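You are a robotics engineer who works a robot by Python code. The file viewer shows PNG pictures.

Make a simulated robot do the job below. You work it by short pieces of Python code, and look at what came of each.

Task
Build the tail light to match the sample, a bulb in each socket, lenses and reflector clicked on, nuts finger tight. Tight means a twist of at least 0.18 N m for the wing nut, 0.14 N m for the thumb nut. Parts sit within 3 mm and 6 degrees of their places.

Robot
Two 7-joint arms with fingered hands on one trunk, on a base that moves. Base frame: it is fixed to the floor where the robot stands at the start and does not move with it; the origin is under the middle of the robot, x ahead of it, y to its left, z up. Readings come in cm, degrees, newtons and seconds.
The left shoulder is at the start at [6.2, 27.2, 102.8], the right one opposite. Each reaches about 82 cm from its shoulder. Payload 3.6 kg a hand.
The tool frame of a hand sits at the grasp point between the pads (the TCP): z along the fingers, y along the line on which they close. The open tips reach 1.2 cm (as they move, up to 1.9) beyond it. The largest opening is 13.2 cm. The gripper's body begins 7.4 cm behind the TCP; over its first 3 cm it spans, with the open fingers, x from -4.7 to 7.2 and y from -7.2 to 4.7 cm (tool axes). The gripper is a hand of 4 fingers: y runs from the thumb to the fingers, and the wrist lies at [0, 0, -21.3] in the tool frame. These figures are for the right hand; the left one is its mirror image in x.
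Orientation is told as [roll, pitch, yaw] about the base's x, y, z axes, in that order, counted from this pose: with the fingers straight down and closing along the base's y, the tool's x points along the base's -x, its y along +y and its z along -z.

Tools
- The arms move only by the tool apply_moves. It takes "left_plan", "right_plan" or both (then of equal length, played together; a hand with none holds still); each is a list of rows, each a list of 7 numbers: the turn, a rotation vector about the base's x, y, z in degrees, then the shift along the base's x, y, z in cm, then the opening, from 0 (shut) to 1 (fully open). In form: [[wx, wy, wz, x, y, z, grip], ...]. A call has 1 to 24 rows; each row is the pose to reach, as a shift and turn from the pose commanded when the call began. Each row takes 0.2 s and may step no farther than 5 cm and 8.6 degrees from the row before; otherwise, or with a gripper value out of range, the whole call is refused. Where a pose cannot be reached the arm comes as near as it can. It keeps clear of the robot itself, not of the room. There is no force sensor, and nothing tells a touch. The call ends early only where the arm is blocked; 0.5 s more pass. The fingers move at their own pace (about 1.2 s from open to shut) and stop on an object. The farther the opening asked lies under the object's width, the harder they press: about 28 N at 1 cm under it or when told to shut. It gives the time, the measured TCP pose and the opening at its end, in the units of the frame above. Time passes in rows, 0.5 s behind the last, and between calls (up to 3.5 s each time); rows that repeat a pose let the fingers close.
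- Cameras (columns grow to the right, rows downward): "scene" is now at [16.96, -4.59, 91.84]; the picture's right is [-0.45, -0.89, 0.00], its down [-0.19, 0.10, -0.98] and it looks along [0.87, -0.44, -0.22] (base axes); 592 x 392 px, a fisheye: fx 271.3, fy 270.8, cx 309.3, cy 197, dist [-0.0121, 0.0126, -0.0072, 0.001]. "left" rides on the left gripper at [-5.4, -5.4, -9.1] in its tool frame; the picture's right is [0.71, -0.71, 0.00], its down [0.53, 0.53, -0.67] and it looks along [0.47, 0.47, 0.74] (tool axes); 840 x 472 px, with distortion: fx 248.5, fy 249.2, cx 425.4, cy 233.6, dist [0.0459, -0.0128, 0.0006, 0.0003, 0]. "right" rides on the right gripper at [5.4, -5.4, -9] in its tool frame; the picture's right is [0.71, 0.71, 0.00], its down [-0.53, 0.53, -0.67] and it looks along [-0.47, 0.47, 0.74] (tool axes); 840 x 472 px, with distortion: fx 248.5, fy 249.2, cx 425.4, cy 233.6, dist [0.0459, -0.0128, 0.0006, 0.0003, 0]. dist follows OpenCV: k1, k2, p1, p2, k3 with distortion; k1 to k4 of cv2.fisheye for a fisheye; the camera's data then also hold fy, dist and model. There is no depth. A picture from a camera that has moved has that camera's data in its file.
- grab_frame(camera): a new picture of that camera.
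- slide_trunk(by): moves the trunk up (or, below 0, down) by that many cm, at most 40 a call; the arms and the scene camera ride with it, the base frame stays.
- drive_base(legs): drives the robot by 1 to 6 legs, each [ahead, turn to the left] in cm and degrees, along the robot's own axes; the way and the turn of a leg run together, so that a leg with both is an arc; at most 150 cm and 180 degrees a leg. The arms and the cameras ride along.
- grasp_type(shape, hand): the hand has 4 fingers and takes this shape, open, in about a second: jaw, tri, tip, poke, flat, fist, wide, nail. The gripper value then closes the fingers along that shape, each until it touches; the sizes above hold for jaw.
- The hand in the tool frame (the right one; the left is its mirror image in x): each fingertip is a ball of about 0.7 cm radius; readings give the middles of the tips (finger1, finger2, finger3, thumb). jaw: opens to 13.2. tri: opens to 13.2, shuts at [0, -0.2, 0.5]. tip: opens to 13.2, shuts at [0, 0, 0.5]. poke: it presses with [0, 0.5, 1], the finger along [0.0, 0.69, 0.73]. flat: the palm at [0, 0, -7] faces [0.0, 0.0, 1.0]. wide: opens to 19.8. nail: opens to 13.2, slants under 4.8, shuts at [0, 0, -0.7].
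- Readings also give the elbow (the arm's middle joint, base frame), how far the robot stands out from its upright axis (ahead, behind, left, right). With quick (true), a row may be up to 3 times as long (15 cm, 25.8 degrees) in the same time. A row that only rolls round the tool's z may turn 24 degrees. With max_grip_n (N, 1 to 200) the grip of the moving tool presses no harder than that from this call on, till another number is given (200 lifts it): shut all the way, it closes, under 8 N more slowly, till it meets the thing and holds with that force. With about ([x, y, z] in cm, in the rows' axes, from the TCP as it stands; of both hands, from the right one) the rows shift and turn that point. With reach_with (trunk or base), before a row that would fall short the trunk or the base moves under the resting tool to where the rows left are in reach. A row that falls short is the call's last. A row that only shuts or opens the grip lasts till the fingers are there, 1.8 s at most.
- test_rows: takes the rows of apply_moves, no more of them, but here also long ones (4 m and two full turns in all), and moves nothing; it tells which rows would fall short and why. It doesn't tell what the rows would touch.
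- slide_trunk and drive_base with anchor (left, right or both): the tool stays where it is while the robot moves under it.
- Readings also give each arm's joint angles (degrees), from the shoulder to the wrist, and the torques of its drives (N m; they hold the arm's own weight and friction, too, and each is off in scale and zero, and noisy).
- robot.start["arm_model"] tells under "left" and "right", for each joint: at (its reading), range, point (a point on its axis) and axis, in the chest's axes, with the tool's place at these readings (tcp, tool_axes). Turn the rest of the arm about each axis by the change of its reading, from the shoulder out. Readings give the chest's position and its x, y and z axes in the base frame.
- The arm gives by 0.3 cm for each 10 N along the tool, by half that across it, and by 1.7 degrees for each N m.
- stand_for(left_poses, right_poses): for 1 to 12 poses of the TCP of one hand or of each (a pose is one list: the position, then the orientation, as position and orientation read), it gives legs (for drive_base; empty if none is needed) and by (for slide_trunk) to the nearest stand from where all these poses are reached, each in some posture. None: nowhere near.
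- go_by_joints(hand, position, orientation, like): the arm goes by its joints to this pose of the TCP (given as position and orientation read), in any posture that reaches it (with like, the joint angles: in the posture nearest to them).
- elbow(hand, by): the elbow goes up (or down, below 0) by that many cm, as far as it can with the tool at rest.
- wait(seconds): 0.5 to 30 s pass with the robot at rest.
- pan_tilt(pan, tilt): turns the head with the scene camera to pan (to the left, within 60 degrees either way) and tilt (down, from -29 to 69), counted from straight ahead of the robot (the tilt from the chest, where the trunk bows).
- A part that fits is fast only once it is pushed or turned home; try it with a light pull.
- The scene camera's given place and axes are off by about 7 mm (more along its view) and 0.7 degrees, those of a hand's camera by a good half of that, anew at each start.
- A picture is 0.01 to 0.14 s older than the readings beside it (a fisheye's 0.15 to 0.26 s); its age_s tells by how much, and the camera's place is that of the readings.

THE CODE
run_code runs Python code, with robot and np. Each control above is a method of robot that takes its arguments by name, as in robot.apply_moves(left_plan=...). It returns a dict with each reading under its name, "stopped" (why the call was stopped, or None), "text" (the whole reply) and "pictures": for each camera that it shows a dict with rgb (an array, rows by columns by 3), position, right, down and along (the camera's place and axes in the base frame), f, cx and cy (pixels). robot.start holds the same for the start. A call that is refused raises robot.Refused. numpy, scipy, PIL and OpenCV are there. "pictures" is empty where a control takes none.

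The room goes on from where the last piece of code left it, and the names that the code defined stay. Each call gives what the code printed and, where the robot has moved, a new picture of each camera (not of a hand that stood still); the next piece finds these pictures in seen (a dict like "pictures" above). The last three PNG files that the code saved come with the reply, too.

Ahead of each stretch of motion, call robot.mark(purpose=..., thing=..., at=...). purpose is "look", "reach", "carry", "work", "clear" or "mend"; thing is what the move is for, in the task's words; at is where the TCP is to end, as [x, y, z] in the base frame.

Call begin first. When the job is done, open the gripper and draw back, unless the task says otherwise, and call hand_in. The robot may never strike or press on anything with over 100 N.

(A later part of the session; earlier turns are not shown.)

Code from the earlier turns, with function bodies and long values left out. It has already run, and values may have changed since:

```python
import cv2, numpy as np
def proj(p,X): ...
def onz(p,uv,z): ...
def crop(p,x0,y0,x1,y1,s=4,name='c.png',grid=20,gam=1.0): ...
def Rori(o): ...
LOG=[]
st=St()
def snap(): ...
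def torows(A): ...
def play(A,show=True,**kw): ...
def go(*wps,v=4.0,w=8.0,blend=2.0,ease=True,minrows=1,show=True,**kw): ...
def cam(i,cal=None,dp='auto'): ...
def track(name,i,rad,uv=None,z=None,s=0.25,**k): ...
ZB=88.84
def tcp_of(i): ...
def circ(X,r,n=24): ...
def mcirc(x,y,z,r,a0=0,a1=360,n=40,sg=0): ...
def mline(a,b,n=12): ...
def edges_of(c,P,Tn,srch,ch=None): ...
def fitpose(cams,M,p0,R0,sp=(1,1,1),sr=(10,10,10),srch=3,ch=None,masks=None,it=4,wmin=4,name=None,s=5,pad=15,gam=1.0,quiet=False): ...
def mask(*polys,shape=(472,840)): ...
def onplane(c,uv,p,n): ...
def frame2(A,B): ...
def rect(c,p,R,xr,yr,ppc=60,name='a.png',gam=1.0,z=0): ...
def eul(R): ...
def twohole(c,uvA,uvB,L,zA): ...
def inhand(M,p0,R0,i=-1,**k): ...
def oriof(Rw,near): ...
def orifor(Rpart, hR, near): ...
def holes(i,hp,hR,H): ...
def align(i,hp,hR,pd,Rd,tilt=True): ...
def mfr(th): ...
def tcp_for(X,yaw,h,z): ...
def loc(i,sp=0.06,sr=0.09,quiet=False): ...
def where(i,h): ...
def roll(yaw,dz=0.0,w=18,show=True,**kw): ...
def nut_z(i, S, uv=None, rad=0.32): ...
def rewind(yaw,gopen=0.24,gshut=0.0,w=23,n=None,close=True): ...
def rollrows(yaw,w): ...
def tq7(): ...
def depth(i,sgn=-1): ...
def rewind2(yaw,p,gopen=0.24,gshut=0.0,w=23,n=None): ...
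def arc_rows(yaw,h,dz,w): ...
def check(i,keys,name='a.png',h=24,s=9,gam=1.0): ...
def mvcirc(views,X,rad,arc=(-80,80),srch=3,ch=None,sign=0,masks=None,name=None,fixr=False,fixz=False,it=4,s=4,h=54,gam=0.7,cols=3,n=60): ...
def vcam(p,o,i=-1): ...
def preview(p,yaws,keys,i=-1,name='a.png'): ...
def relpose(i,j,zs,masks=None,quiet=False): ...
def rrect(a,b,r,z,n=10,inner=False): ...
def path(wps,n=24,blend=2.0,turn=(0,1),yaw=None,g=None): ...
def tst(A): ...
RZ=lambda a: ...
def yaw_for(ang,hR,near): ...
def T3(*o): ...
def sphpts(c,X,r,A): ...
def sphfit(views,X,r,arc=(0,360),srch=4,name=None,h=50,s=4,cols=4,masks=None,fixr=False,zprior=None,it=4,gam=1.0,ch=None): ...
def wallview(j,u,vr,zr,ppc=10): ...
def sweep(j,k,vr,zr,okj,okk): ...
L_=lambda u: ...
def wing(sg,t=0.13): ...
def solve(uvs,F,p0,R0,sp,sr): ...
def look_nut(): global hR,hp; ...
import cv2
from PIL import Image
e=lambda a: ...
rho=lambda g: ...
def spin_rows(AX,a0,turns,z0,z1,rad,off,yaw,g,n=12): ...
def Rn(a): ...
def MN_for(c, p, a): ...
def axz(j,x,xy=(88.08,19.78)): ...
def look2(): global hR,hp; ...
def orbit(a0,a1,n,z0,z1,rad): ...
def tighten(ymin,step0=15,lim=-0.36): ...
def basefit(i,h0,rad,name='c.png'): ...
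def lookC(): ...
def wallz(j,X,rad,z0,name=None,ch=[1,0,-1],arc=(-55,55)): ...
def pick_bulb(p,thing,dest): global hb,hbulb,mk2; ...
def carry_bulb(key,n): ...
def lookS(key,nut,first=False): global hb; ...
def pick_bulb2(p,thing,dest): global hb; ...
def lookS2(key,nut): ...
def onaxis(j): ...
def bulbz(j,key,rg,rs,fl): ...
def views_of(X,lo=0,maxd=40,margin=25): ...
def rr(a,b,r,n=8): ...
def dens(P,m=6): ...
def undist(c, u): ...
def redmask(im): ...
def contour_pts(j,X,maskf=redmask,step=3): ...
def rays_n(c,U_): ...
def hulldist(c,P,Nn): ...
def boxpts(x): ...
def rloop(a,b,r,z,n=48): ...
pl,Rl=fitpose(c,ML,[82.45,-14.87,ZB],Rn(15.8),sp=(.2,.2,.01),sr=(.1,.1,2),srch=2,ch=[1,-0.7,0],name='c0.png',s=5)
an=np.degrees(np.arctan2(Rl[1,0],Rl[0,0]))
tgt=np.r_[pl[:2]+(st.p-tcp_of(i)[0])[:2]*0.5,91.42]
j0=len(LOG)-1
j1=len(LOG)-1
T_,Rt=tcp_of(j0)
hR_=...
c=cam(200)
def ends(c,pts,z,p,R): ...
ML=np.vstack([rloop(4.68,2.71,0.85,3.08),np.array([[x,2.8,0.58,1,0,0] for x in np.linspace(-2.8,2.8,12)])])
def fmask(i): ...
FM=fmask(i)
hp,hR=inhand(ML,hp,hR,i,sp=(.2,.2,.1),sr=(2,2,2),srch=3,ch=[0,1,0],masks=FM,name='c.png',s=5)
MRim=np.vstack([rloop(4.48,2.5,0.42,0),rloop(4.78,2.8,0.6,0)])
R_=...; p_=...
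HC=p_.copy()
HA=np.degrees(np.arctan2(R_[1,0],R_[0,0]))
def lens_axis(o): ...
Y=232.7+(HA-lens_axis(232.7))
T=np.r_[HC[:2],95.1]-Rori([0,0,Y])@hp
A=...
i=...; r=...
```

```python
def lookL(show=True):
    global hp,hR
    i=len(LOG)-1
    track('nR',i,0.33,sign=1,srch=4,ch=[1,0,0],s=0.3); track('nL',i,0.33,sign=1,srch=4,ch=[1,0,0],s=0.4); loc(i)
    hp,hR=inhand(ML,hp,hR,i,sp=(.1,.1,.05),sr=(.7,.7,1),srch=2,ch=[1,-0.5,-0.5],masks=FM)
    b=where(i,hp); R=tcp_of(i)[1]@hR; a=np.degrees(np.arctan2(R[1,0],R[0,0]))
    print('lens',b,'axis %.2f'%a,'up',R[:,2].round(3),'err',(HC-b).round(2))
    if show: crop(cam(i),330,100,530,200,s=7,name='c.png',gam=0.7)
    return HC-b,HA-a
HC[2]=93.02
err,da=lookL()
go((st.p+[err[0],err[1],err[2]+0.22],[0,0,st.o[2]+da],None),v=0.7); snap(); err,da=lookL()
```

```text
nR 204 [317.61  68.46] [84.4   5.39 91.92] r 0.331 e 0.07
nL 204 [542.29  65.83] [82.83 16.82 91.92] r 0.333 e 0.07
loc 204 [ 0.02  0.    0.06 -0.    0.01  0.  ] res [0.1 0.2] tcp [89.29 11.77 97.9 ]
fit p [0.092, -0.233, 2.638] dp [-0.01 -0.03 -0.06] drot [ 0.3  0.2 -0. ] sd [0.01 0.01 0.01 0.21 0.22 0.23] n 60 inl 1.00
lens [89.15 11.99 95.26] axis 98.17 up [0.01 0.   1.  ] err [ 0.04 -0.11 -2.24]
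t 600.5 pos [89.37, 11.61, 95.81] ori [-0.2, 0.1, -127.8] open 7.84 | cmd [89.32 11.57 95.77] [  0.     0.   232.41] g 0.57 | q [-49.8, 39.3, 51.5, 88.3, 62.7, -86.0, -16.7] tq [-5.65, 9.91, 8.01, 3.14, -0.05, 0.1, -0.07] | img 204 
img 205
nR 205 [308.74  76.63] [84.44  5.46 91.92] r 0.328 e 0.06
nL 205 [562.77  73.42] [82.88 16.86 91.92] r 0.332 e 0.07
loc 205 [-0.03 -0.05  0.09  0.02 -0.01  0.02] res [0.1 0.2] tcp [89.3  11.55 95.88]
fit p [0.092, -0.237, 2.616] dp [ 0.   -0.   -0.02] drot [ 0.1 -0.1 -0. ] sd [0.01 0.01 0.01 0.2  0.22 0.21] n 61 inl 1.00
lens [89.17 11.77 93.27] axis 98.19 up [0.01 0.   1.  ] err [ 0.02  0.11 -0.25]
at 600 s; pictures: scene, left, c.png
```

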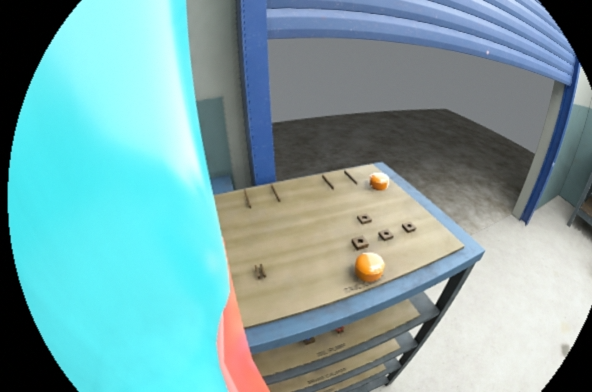

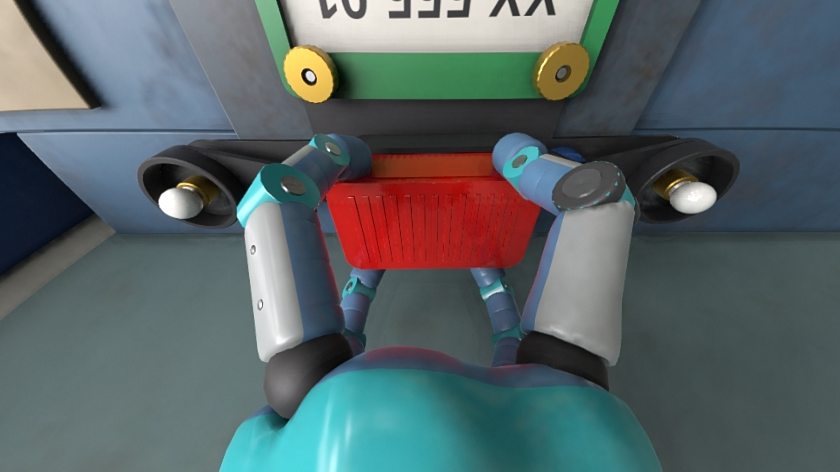

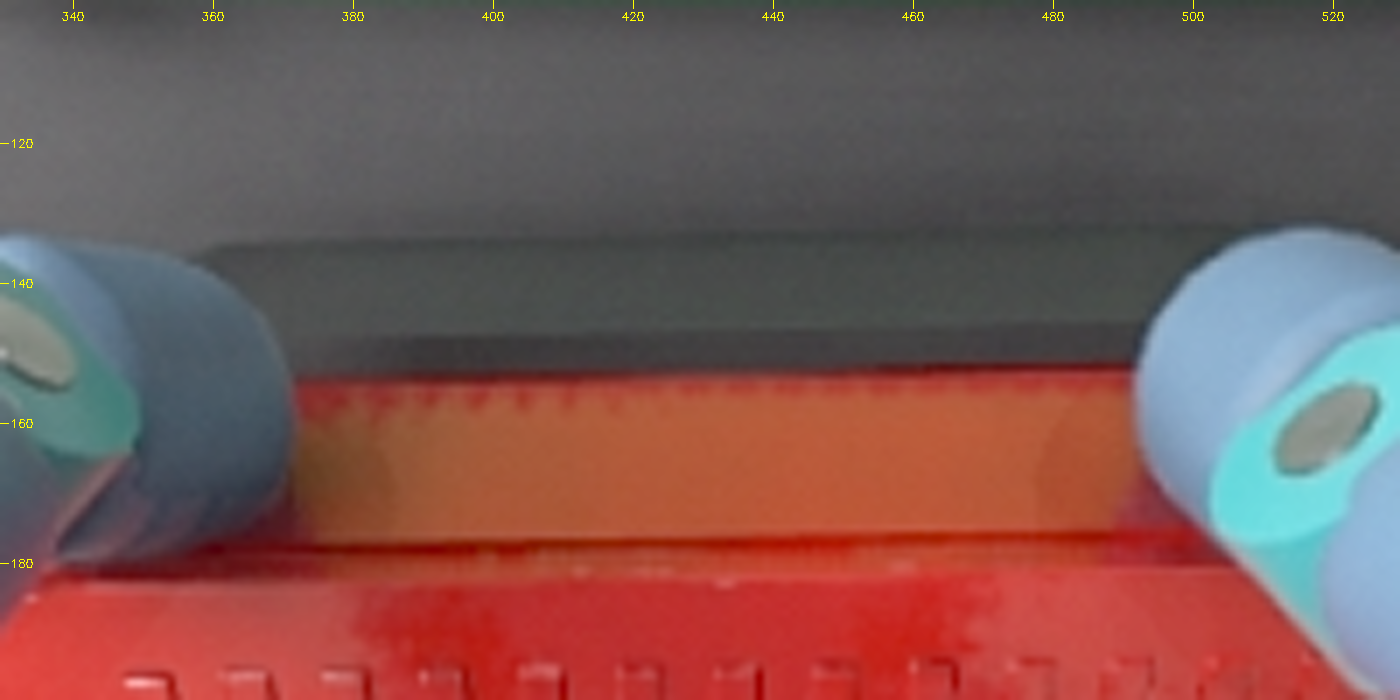

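```python
p=np.array([89.35,11.67])
r=play([np.r_[p,z,[0,0,232.45],st.g] for z in (95.74,95.68,95.6,95.5,95.38,95.25)]); snap(); err,da=lookL(); print(r['left_fingertips'])
```

```text
t 602.4 pos [89.41, 11.74, 95.6] ori [0.0, 0.1, -127.5] open 7.59 | cmd [89.35 11.67 95.25] [  0.     0.   232.45] g 0.57 | q [-49.6, 39.0, 51.3, 88.0, 62.4, -85.5, -16.8] tq [-5.24, 8.2, 6.34, 2.81, -0.1, 0.18, 0.09] | img 205 
img 206
nR 206 [303.85  75.96] [84.47  5.4  91.92] r 0.330 e 0.07
nL 206 [563.92  73.37] [82.85 16.84 91.92] r 0.335 e 0.06
loc 206 [-0.03 -0.01  0.05 -0.01 -0.01  0.13] res [0.2 0.5] tcp [89.34 11.67 95.6 ]
fit p [0.161, -0.277, 2.536] dp [ 0.07 -0.04 -0.08] drot [-0.1  1.2 -0. ] sd [0.01 0.01 0.01 0.21 0.23 0.22] n 59 inl 1.00
lens [89.22 11.97 93.07] axis 98.44 up [-0.01 -0.01  1.  ] err [-0.03 -0.08 -0.05]
[[-4.25, 0.01, 0.55], [0.02, 4.31, 0.5], [4.33, -0.02, 0.51], [0.01, -4.56, 0.52]]
at 602 s; pictures: scene, c.png
```

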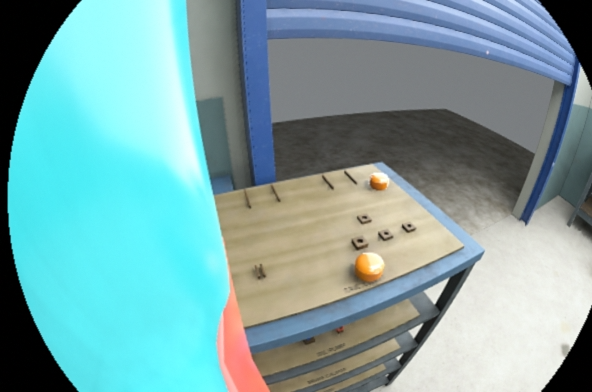

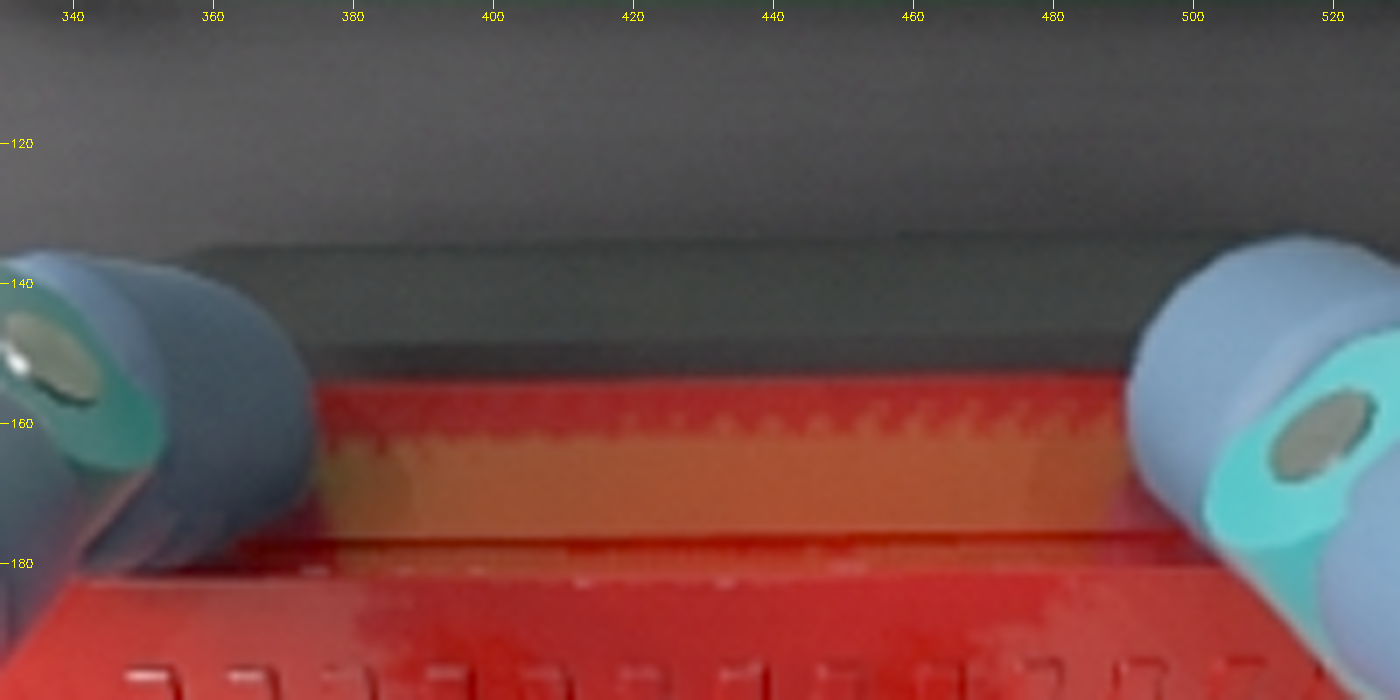

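```python
A=[np.r_[89.35,11.65,95.5,st.o,st.g],np.r_[89.34,11.6,95.5,st.o,st.g],np.r_[89.33,11.57,95.45,st.o,st.g],np.r_[89.33,11.56,95.36,st.o,st.g],np.r_[89.33,11.56,95.27,st.o,st.g]]
r=play(A); snap(); err,da=lookL(); print(r['left_fingertips'])
```

```text
t 603.6 pos [89.39, 11.64, 95.51] ori [0.1, 0.1, -127.4] open 7.59 | cmd [89.33 11.56 95.27] [  0.     0.   232.45] g 0.57 | q [-49.6, 38.9, 51.3, 88.2, 62.3, -85.4, -16.6] tq [-5.35, 8.51, 6.15, 2.79, -0.04, 0.13, -0.05] | img 206 
img 207
nR 207 [305.28  76.16] [84.43  5.38 91.92] r 0.329 e 0.06
nL 207 [565.78  75.56] [82.87 16.81 91.92] r 0.335 e 0.06
loc 207 [-0.02  0.01  0.07 -0.01 -0.   -0.  ] res [0.1 0.2] tcp [89.31 11.61 95.55]
fit p [0.162, -0.264, 2.554] dp [0.   0.01 0.02] drot [-0.6  0.1 -0.3] sd [0.01 0.01 0.01 0.21 0.23 0.22] n 59 inl 1.00
lens [89.2 11.9 93. ] axis 98.96 up [-0.02 -0.01  1.  ] err [-0.02 -0.02  0.02]
[[-4.25, 0.01, 0.55], [0.05, 4.47, 0.52], [4.26, 0.03, 0.51], [0.01, -4.56, 0.52]]
at 604 s; pictures: scene, c.png
```

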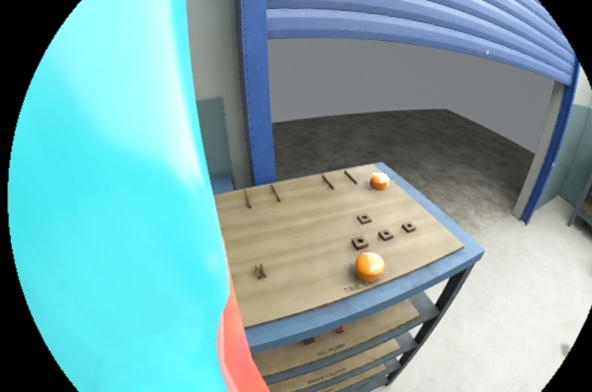

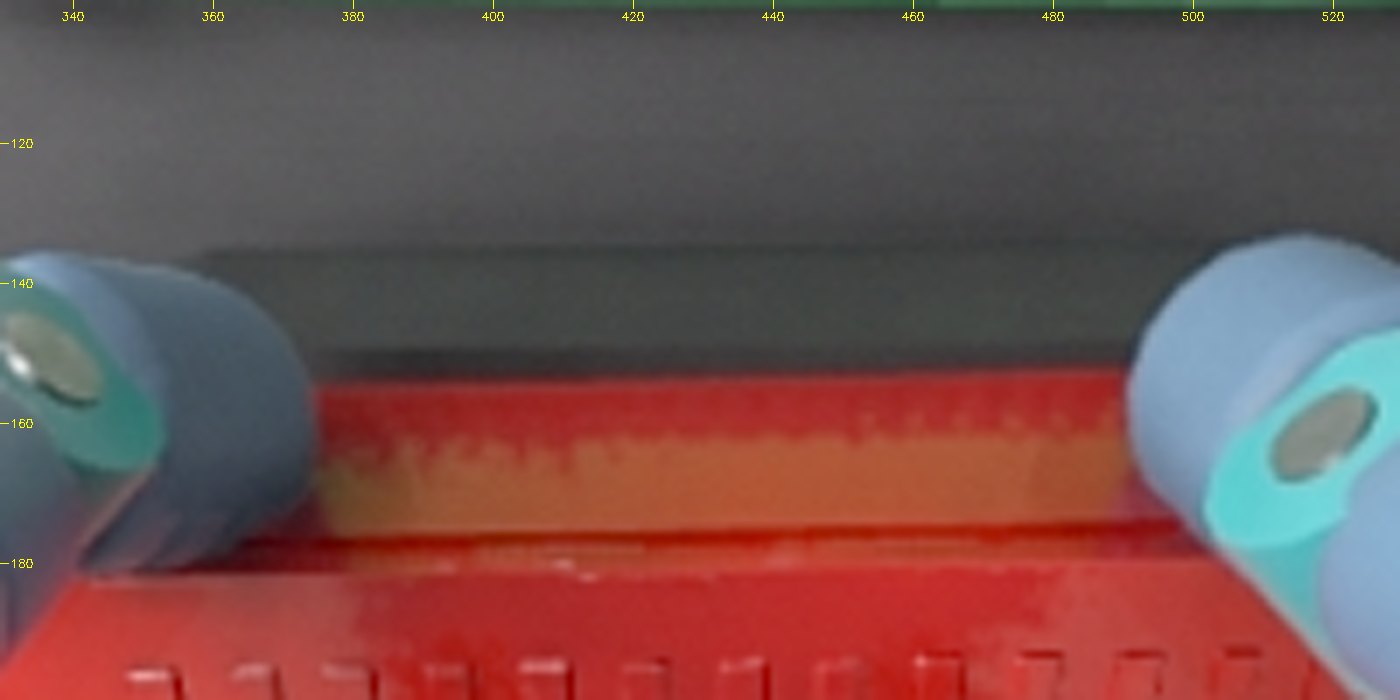

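```python
A=[np.r_[89.33-d,11.56-0.135*d,z,0,0,232.45-3*d,st.g] for d,z in ((0.05,95.3),(0.10,95.3),(0.14,95.28),(0.14,95.22))]
r=play(A); snap(); err,da=lookL(); print(r['left_fingertips'])
```

```text
t 604.8 pos [89.28, 11.58, 95.27] ori [0.0, 0.2, -127.9] open 7.59 | cmd [89.19 11.54 95.22] [  0.     0.   232.03] g 0.57 | q [-49.6, 38.7, 51.0, 88.5, 62.1, -85.1, -16.8] tq [-5.85, 10.54, 7.83, 3.82, 0.34, -0.18, 0.0] | img 207 
img 208
nR 208 [304.22  82.03] [84.43  5.39 91.92] r 0.330 e 0.05
nL 208 [567.86  78.31] [82.87 16.84 91.92] r 0.334 e 0.06
loc 208 [-0.02 -0.    0.05 -0.   -0.    0.  ] res [0.1 0.1] tcp [89.2  11.55 95.28]
fit p [0.172, -0.269, 2.581] dp [ 0.01 -0.    0.03] drot [ 0.3 -0.3  0. ] sd [0.01 0.01 0.01 0.21 0.23 0.22] n 61 inl 1.00
lens [89.1  11.85 92.7 ] axis 98.36 up [-0.02 -0.01  1.  ] err [0.09 0.04 0.32]
[[-4.25, 0.01, 0.55], [0.05, 4.47, 0.52], [4.34, 0.06, 0.52], [0.01, -4.56, 0.52]]
at 605 s; pictures: scene, c.png
```

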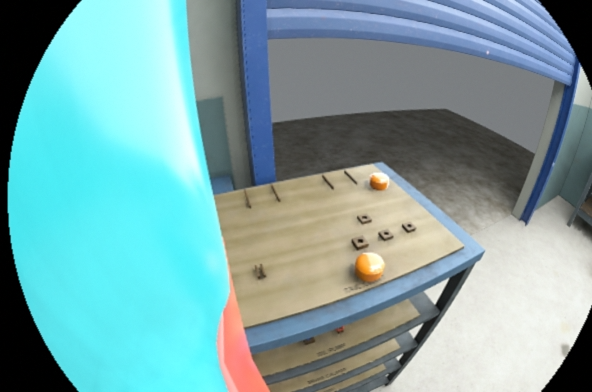

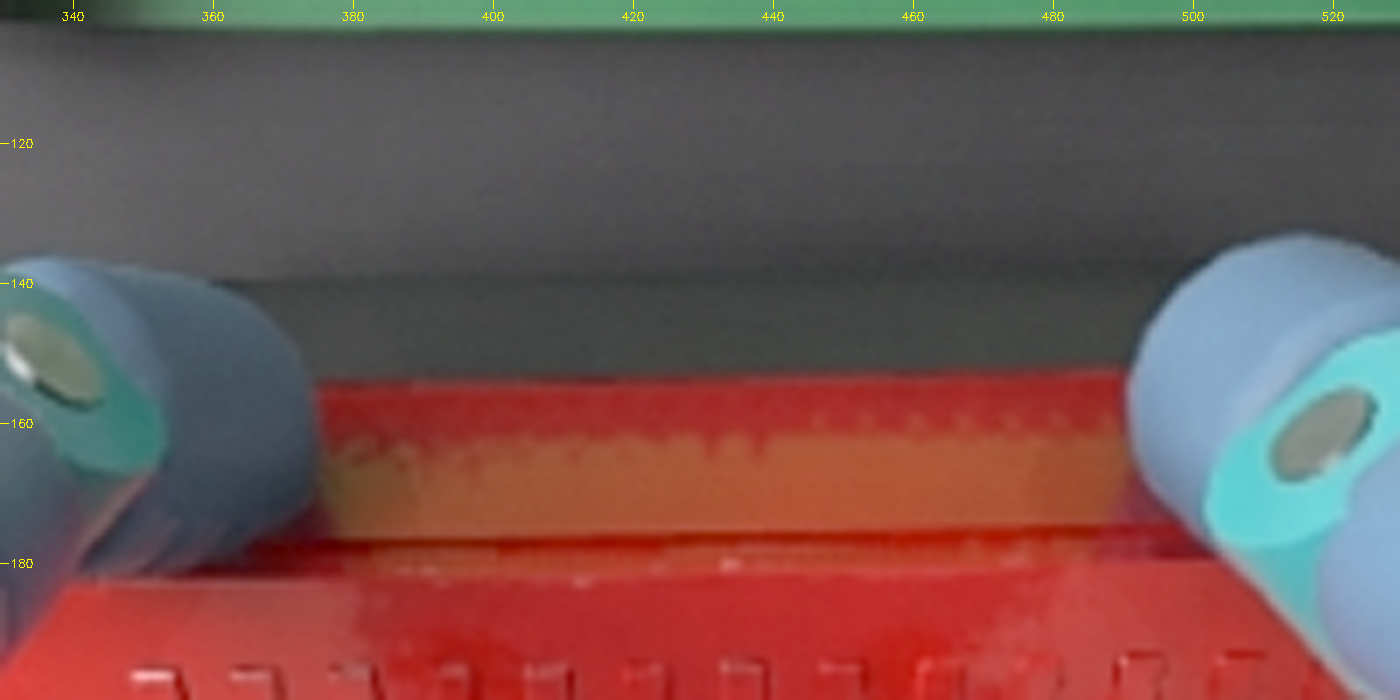

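```python
robot.mark(purpose="work",thing="red lens",at=[89.25,11.56,94.5])
r=play([np.r_[89.25,11.56,z,0,0,232.0,st.g] for z in (95.1,94.97,94.85)]); snap(); err,da=lookL()
r=play([np.r_[89.25,11.56,z,0,0,232.0,st.g] for z in (94.7,94.55,94.45)]); snap(); err,da=lookL(); print(r['left_fingertips'])
```

```text
t 605.9 pos [89.25, 11.72, 95.11] ori [0.0, 0.1, -127.9] open 7.59 | cmd [89.25 11.56 94.85] [  0.   0. 232.] g 0.57 | q [-49.4, 38.7, 50.8, 87.9, 62.0, -84.9, -17.1] tq [-5.56, 9.61, 6.84, 3.11, 0.03, 0.1, -0.02] | img 208 
img 209
nR 209 [302.25  81.97] [84.43  5.41 91.92] r 0.333 e 0.06
nL 209 [569.9   78.38] [82.84 16.95 91.92] r 0.337 e 0.06
loc 209 [ 0.01 -0.05 -0.04  0.02  0.    0.04] res [0.1 0.1] tcp [89.24 11.56 95.09]
fit p [0.164, -0.286, 2.523] dp [-0.01 -0.02 -0.06] drot [ 0.7 -0.2 -0. ] sd [0.01 0.01 0.01 0.2  0.23 0.21] n 59 inl 1.00
lens [89.12 11.87 92.57] axis 98.43 up [-0.   -0.01  1.  ] err [0.07 0.01 0.45]
t 608.5 pos [89.26, 11.46, 94.87] ori [0.3, 0.1, -127.9] open 7.63 | cmd [89.25 11.56 94.45] [  0.   0. 232.] g 0.57 | q [-49.1, 38.7, 50.6, 87.5, 61.9, -84.5, -17.4] tq [-5.18, 7.51, 5.08, 2.52, -0.03, 0.17, -0.01] | img 209 
img 210
nR 210 [299.57  81.72] [84.42  5.3  91.92] r 0.332 e 0.07
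nL 210 [573.1   78.08] [82.83 16.83 91.92] r 0.336 e 0.06
loc 210 [ 0.02  0.04 -0.03 -0.03  0.01  0.02] res [0.1 0.1] tcp [89.28 11.58 94.85]
fit p [0.151, -0.303, 2.349] dp [-0.01 -0.02 -0.17] drot [ 0.3 -0.6 -0.2] sd [0.01 0.01 0.01 0.19 0.22 0.22] n 62 inl 1.00
lens [89.15 11.88 92.5 ] axis 98.65 up [ 0. -0.  1.] err [0.04 0.   0.52]
[[-4.25, 0.01, 0.55], [0.05, 4.47, 0.52], [4.34, 0.06, 0.52], [0.01, -4.56, 0.52]]
at 609 s; pictures: scene, left, c.png
```

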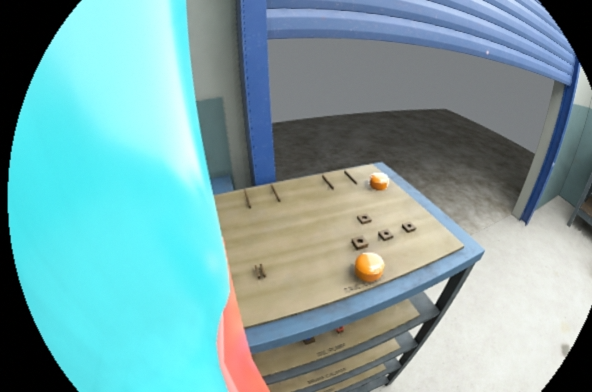

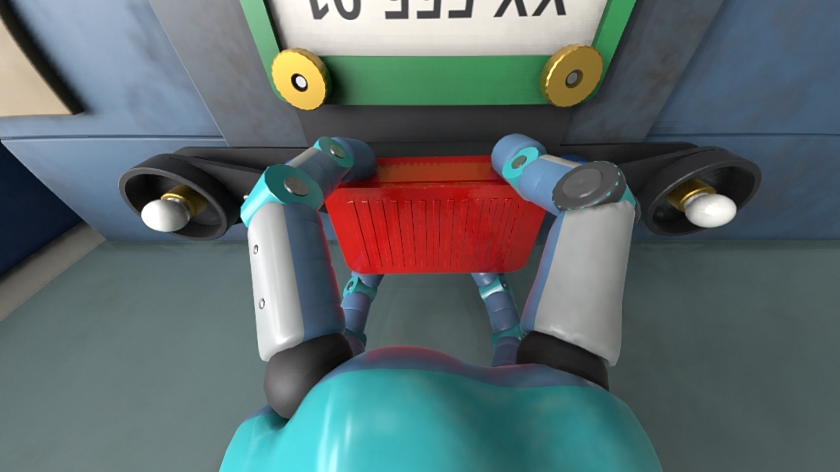

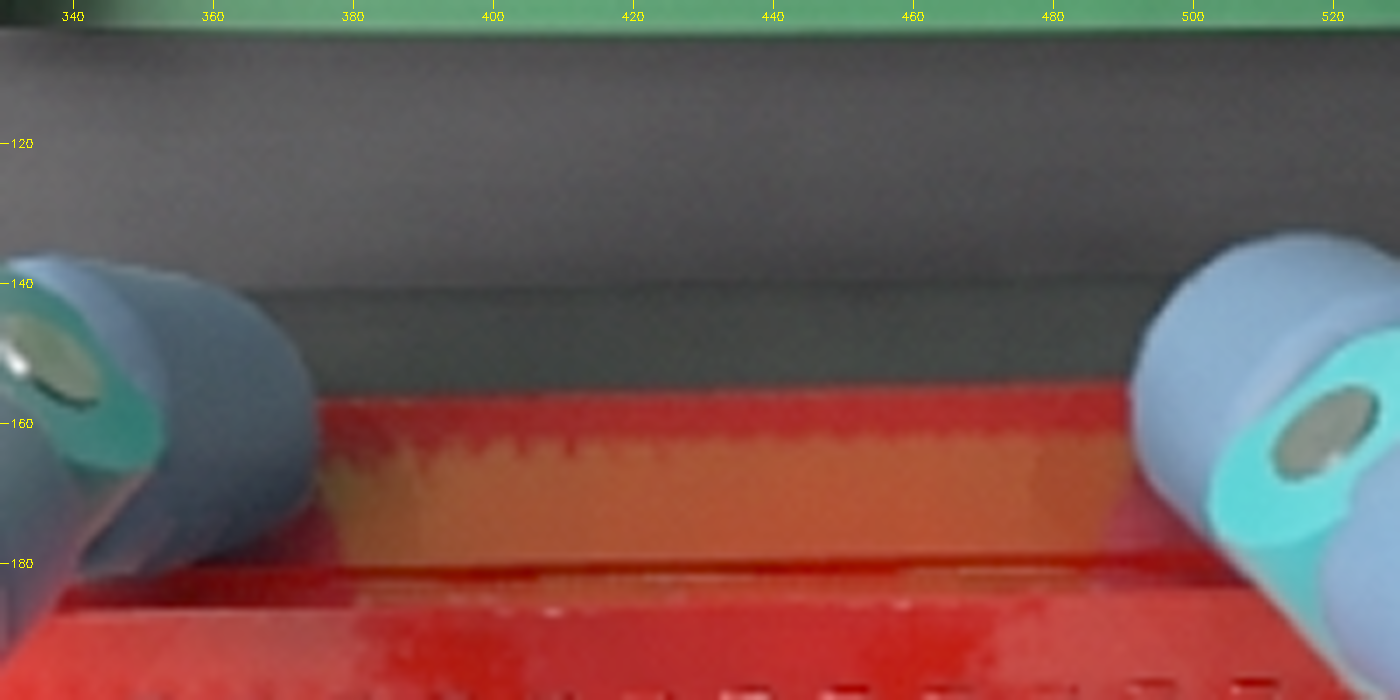

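```python
r=play([np.r_[89.25,11.56,z,0,0,232.0,st.g] for z in (94.7,94.92,95.08,95.18)]); snap(); err,da=lookL(); print(r['left_fingertips'])
```

```text
t 615.1 pos [89.27, 11.47, 94.87] ori [-0.1, 0.0, -127.9] open 7.61 | cmd [89.25 11.56 95.18] [  0.   0. 232.] g 0.57 | q [-49.3, 38.8, 50.6, 87.7, 62.0, -84.9, -17.1] tq [-6.58, 14.16, 12.75, 5.02, -0.23, 0.2, 0.0] | img 210 
img 211
nR 211 [299.8   81.65] [84.39  5.32 91.92] r 0.330 e 0.06
nL 211 [571.99  77.81] [82.81 16.79 91.92] r 0.334 e 0.06
loc 211 [ 0.04  0.05  0.02 -0.03  0.02  0.01] res [0.  0.1] tcp [89.29 11.58 94.88]
fit p [0.131, -0.308, 2.367] dp [-0.02 -0.    0.02] drot [-0.2 -0.1  0.1] sd [0.01 0.01 0.01 0.2  0.22 0.21] n 62 inl 1.00
lens [89.13 11.87 92.52] axis 98.55 up [ 0.01 -0.    1.  ] err [0.06 0.01 0.5 ]
[[-4.26, 0.03, 0.62], [-0.09, 4.4, 0.56], [4.34, 0.06, 0.52], [-0.02, -4.68, 0.65]]
at 616 s; pictures: scene, c.png
```

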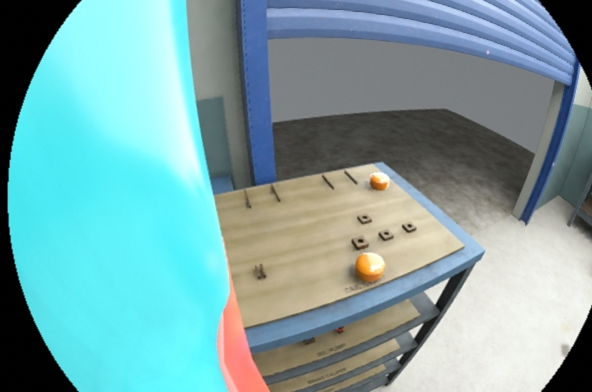

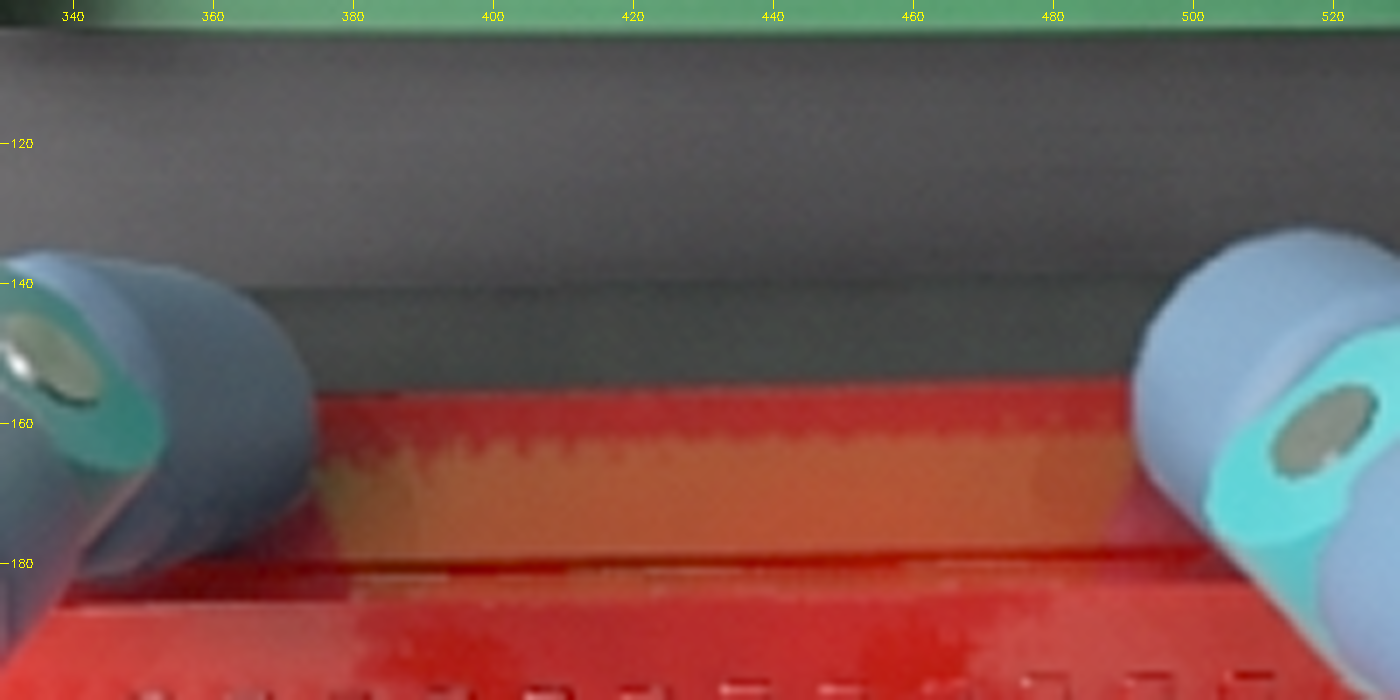

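```python
def ormask(im):
    im=im.astype(float); return (im[...,0]>120)&(im[...,2]<0.42*im[...,0])&(im[...,1]>0.38*im[...,0])&(im[...,1]<0.85*im[...,0])
g=robot.grab_frame(camera='scene')['pictures']['scene']; crop(g,340,155,420,215,s=10,name='s.png')
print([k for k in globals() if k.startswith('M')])
for X in ([82.5,-51.5,90.5],[58.11,-38.15,90.5]): print(views_of(X,lo=140,maxd=70))
ims=[]
for j in (169,171,183,192,200,203):
    c=cam(j); u=proj(c,[82.5,-51.5,90.5])[0].astype(int); x0,y0=u[0]-50,u[1]-40
    im=np.pad(c['rgb'],((150,150),(150,150),(0,0)))[y0+150:y0+230,x0+150:x0+250]
    if im.shape[:2]!=(80,100): continue
    im=cv2.resize(im,None,fx=5,fy=5,interpolation=cv2.INTER_CUBIC).copy()
    for z in (89.48,91.17):
        for w in proj(c,[[82.5+2.39*np.cos(t),-51.5+2.39*np.sin(t),z] for t in np.radians(np.arange(0,360,12))]): cv2.circle(im,(int((w[0]-x0+.5)*5),int((w[1]-y0+.5)*5)),1,(0,255,255),-1)
    ims.append(im)
Image.fromarray(np.hstack(ims[-4:])).save('d.png')
for z in (95,90.95):
    print(robot.test_rows(left_plan=torows([np.r_[82.5,-51.5,z,0,0,232.7,0.5]]))['text'])
```

```text
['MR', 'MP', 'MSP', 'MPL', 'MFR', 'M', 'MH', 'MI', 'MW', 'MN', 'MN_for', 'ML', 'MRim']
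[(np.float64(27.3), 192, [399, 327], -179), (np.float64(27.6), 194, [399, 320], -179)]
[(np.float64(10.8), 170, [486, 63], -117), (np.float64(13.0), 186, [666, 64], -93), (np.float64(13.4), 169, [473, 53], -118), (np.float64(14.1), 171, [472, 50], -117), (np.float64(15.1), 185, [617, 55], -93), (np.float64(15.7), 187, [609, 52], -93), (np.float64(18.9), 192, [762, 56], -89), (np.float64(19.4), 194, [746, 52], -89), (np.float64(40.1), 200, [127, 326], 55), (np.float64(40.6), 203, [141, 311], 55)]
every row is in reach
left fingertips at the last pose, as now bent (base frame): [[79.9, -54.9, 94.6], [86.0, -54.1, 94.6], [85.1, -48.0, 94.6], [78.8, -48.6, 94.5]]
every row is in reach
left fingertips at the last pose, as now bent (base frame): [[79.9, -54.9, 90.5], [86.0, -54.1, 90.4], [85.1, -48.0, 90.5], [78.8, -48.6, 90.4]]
at 622 s; pictures: scene, s.png, d.png
```

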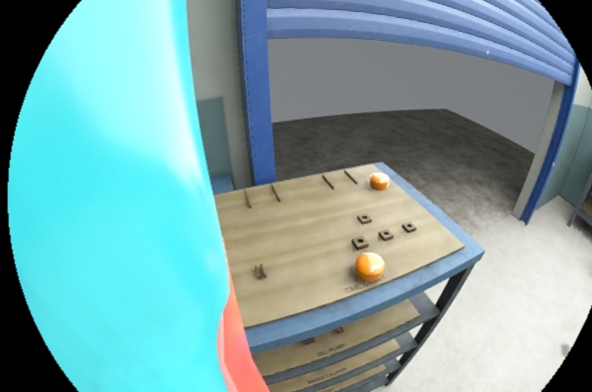

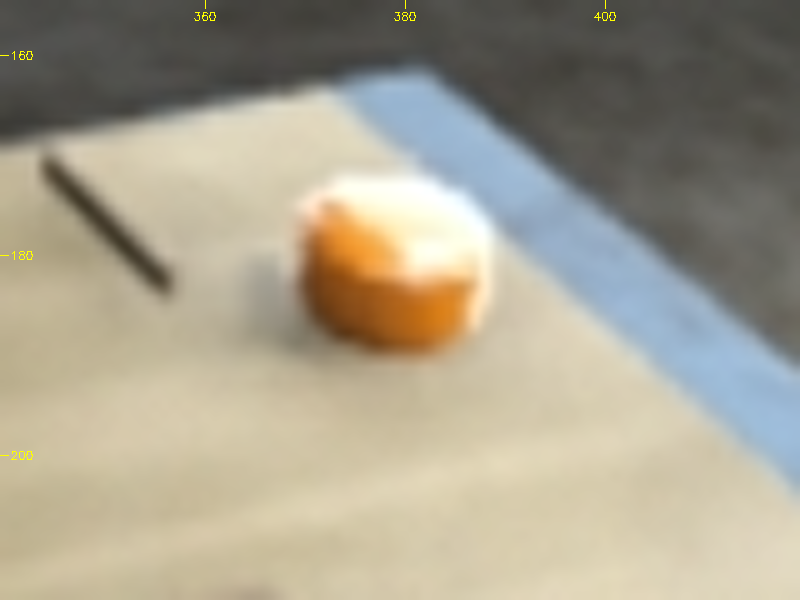

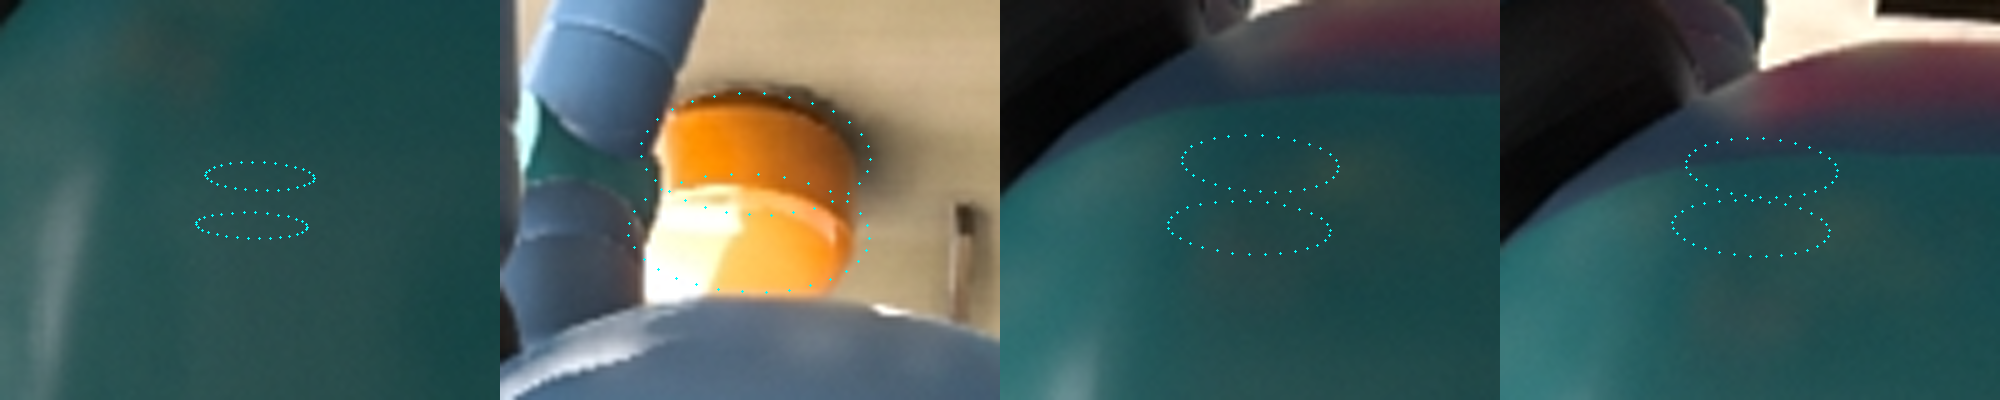

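```python
robot.mark(purpose="clear",thing="red lens",at=[89.0,11.0,98.4])
A=[np.r_[89.25,11.56,94.88,st.o,0.60],np.r_[89.25,11.56,94.88,st.o,0.75],np.r_[89.25,11.56,95.8,st.o,0.75],np.r_[89.2,11.5,97.3,st.o,0.75],np.r_[89.0,11.0,98.4,st.o,0.74]]
A=A[:1]+A[1:]
r=play([np.r_[89.25,11.56,94.9,st.o,st.g]]+A[1:]); snap(); i1=len(LOG)-1; Image.fromarray(cam(i1)['rgb']).save('c1.png')
O2=np.array([83.0,-51.7])
A=path([([88.2,5,99.3],0.7),([83.5,-47,97.3],0.52),([O2[0],O2[1],95.6],0.52),([O2[0],O2[1],94.2],0.52)],n=20,blend=3,turn=(0,-2),yaw=232.7)
if tst(A):
    robot.mark(purpose="reach",thing="orange lens",at=[83.0,-51.7,94.2])
    play(A); snap(); i=len(LOG)-1; crop(cam(i),360,120,500,260,s=7,name='c.png')
```

```text
t 624.1 pos [88.98, 11.05, 98.35] ori [0.0, 0.1, -127.9] open 9.88 | cmd [89.  11.  98.4] [  0.   0. 232.] g 0.74 | q [-52.0, 39.8, 53.8, 92.8, 64.4, -88.6, -14.2] tq [-5.7, 9.96, 7.93, 2.76, 0.05, 0.06, -0.09] | img 211 
img 212
rows 20 max step 3.5 cm 0.0 deg
every row is in reach
t 628.6 pos [82.94, -51.66, 94.27] ori [-0.2, 0.3, -127.3] open 6.85 | cmd [ 83.  -51.7  94.2] [  0.    0.  232.7] g 0.52 | q [43.9, 35.7, -13.3, 43.6, 39.6, -88.0, 30.8] tq [11.4, 9.31, 4.4, 5.37, 0.02, -0.01, 0.02] | img 212 
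img 213
at 629 s; pictures: scene, left, c1.png, c.png
```

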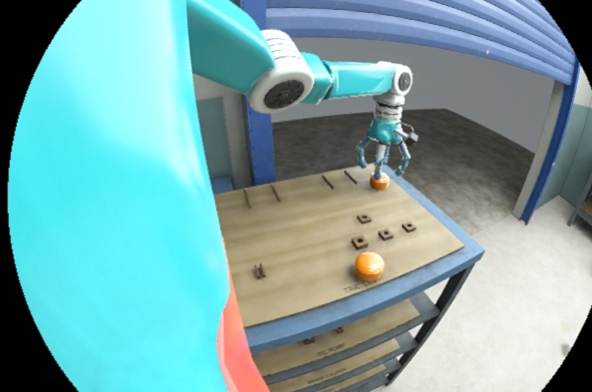

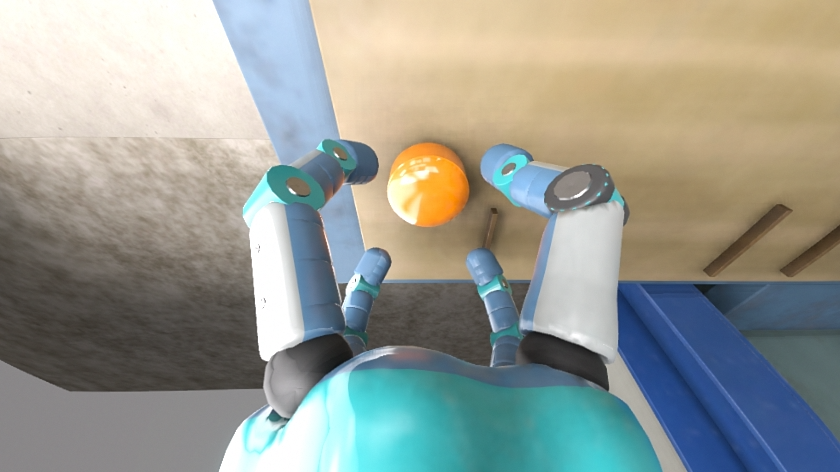

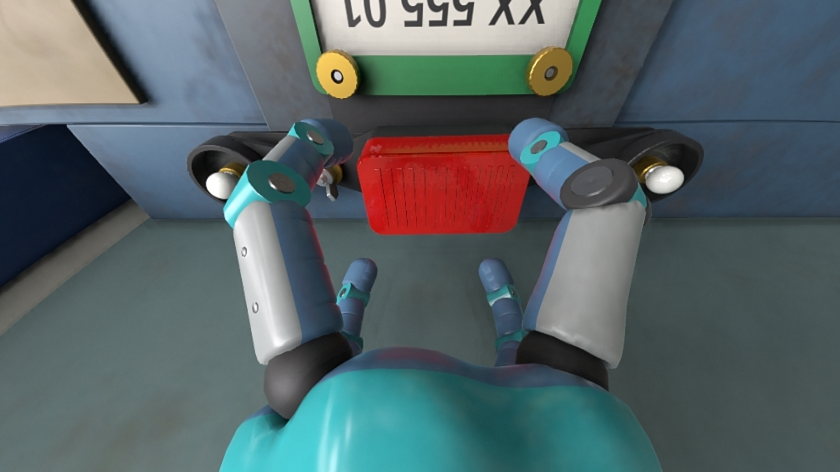

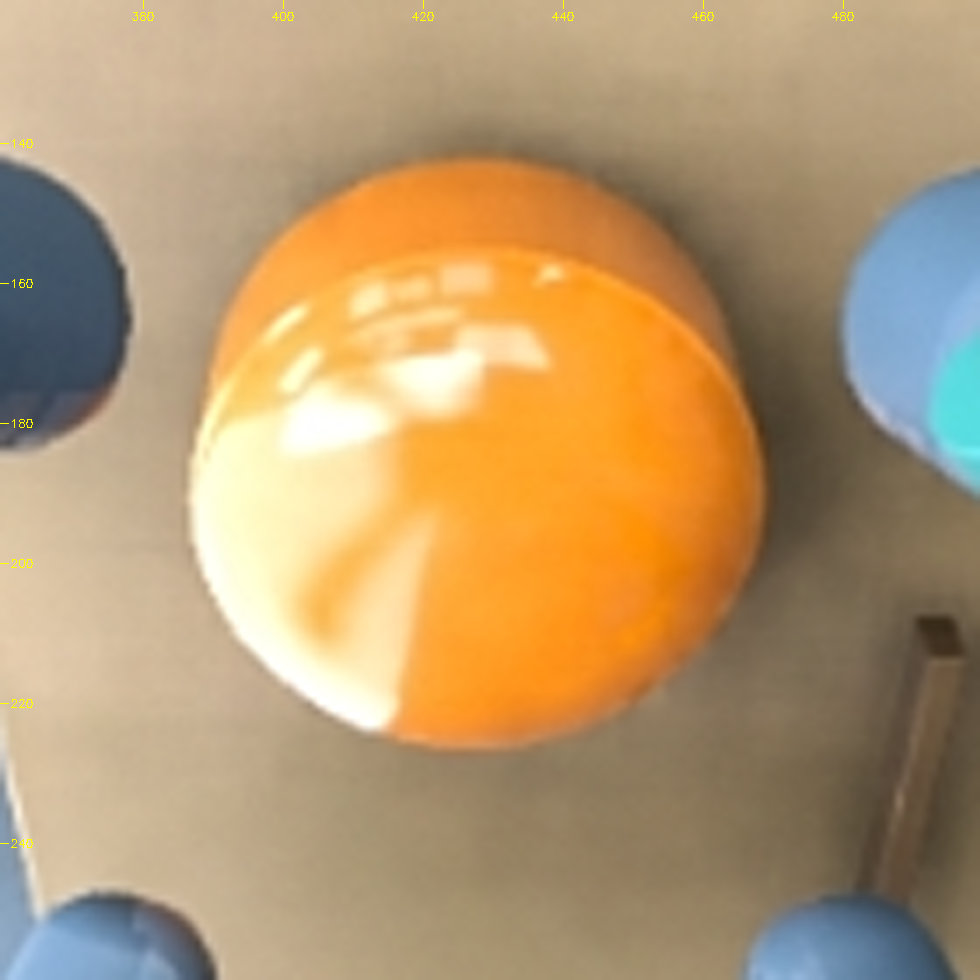

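```python
xb=mvcirc([i],[83.0,-51.7,ZB+0.6],2.39,arc=(-65,65),srch=4,sign=-1,ch=[1,0,-1],fixz=True,n=120,name='c0.png',s=6,h=55,cols=1)
xt=mvcirc([i],[xb[0],xb[1],91.17],2.39,arc=(-70,70),srch=2.5,sign=-1,ch=[0,1,0],fixz=True,n=120,name='c1.png',s=6,h=55,cols=1)
c=cam(i); u=proj(c,xt[:3])[0]; zs=np.linspace(90.5,92,151); d=[np.linalg.norm(proj(c,[xb[0],xb[1],z])[0]-u) for z in zs]; print('top z',zs[np.argmin(d)],min(d),tcp_of(i)[0])
print(onz(c,[(493,207.5),(493.5,213)],ZB),onz(c,[(493.5,213)],ZB+0.6))
```

```text
circle [83.057, -51.7, 89.44, 2.399] med 0.02
circle [83.071, -51.689, 91.17, 2.437] med 0.09
top z 91.19 0.1553988124028878 [ 82.95 -51.68  94.26]
[[ 85.03 -46.52  88.84]
 [ 85.52 -46.33  88.84]] [[ 85.1  -46.6   89.44]]
at 629 s; pictures: c0.png, c1.png
```

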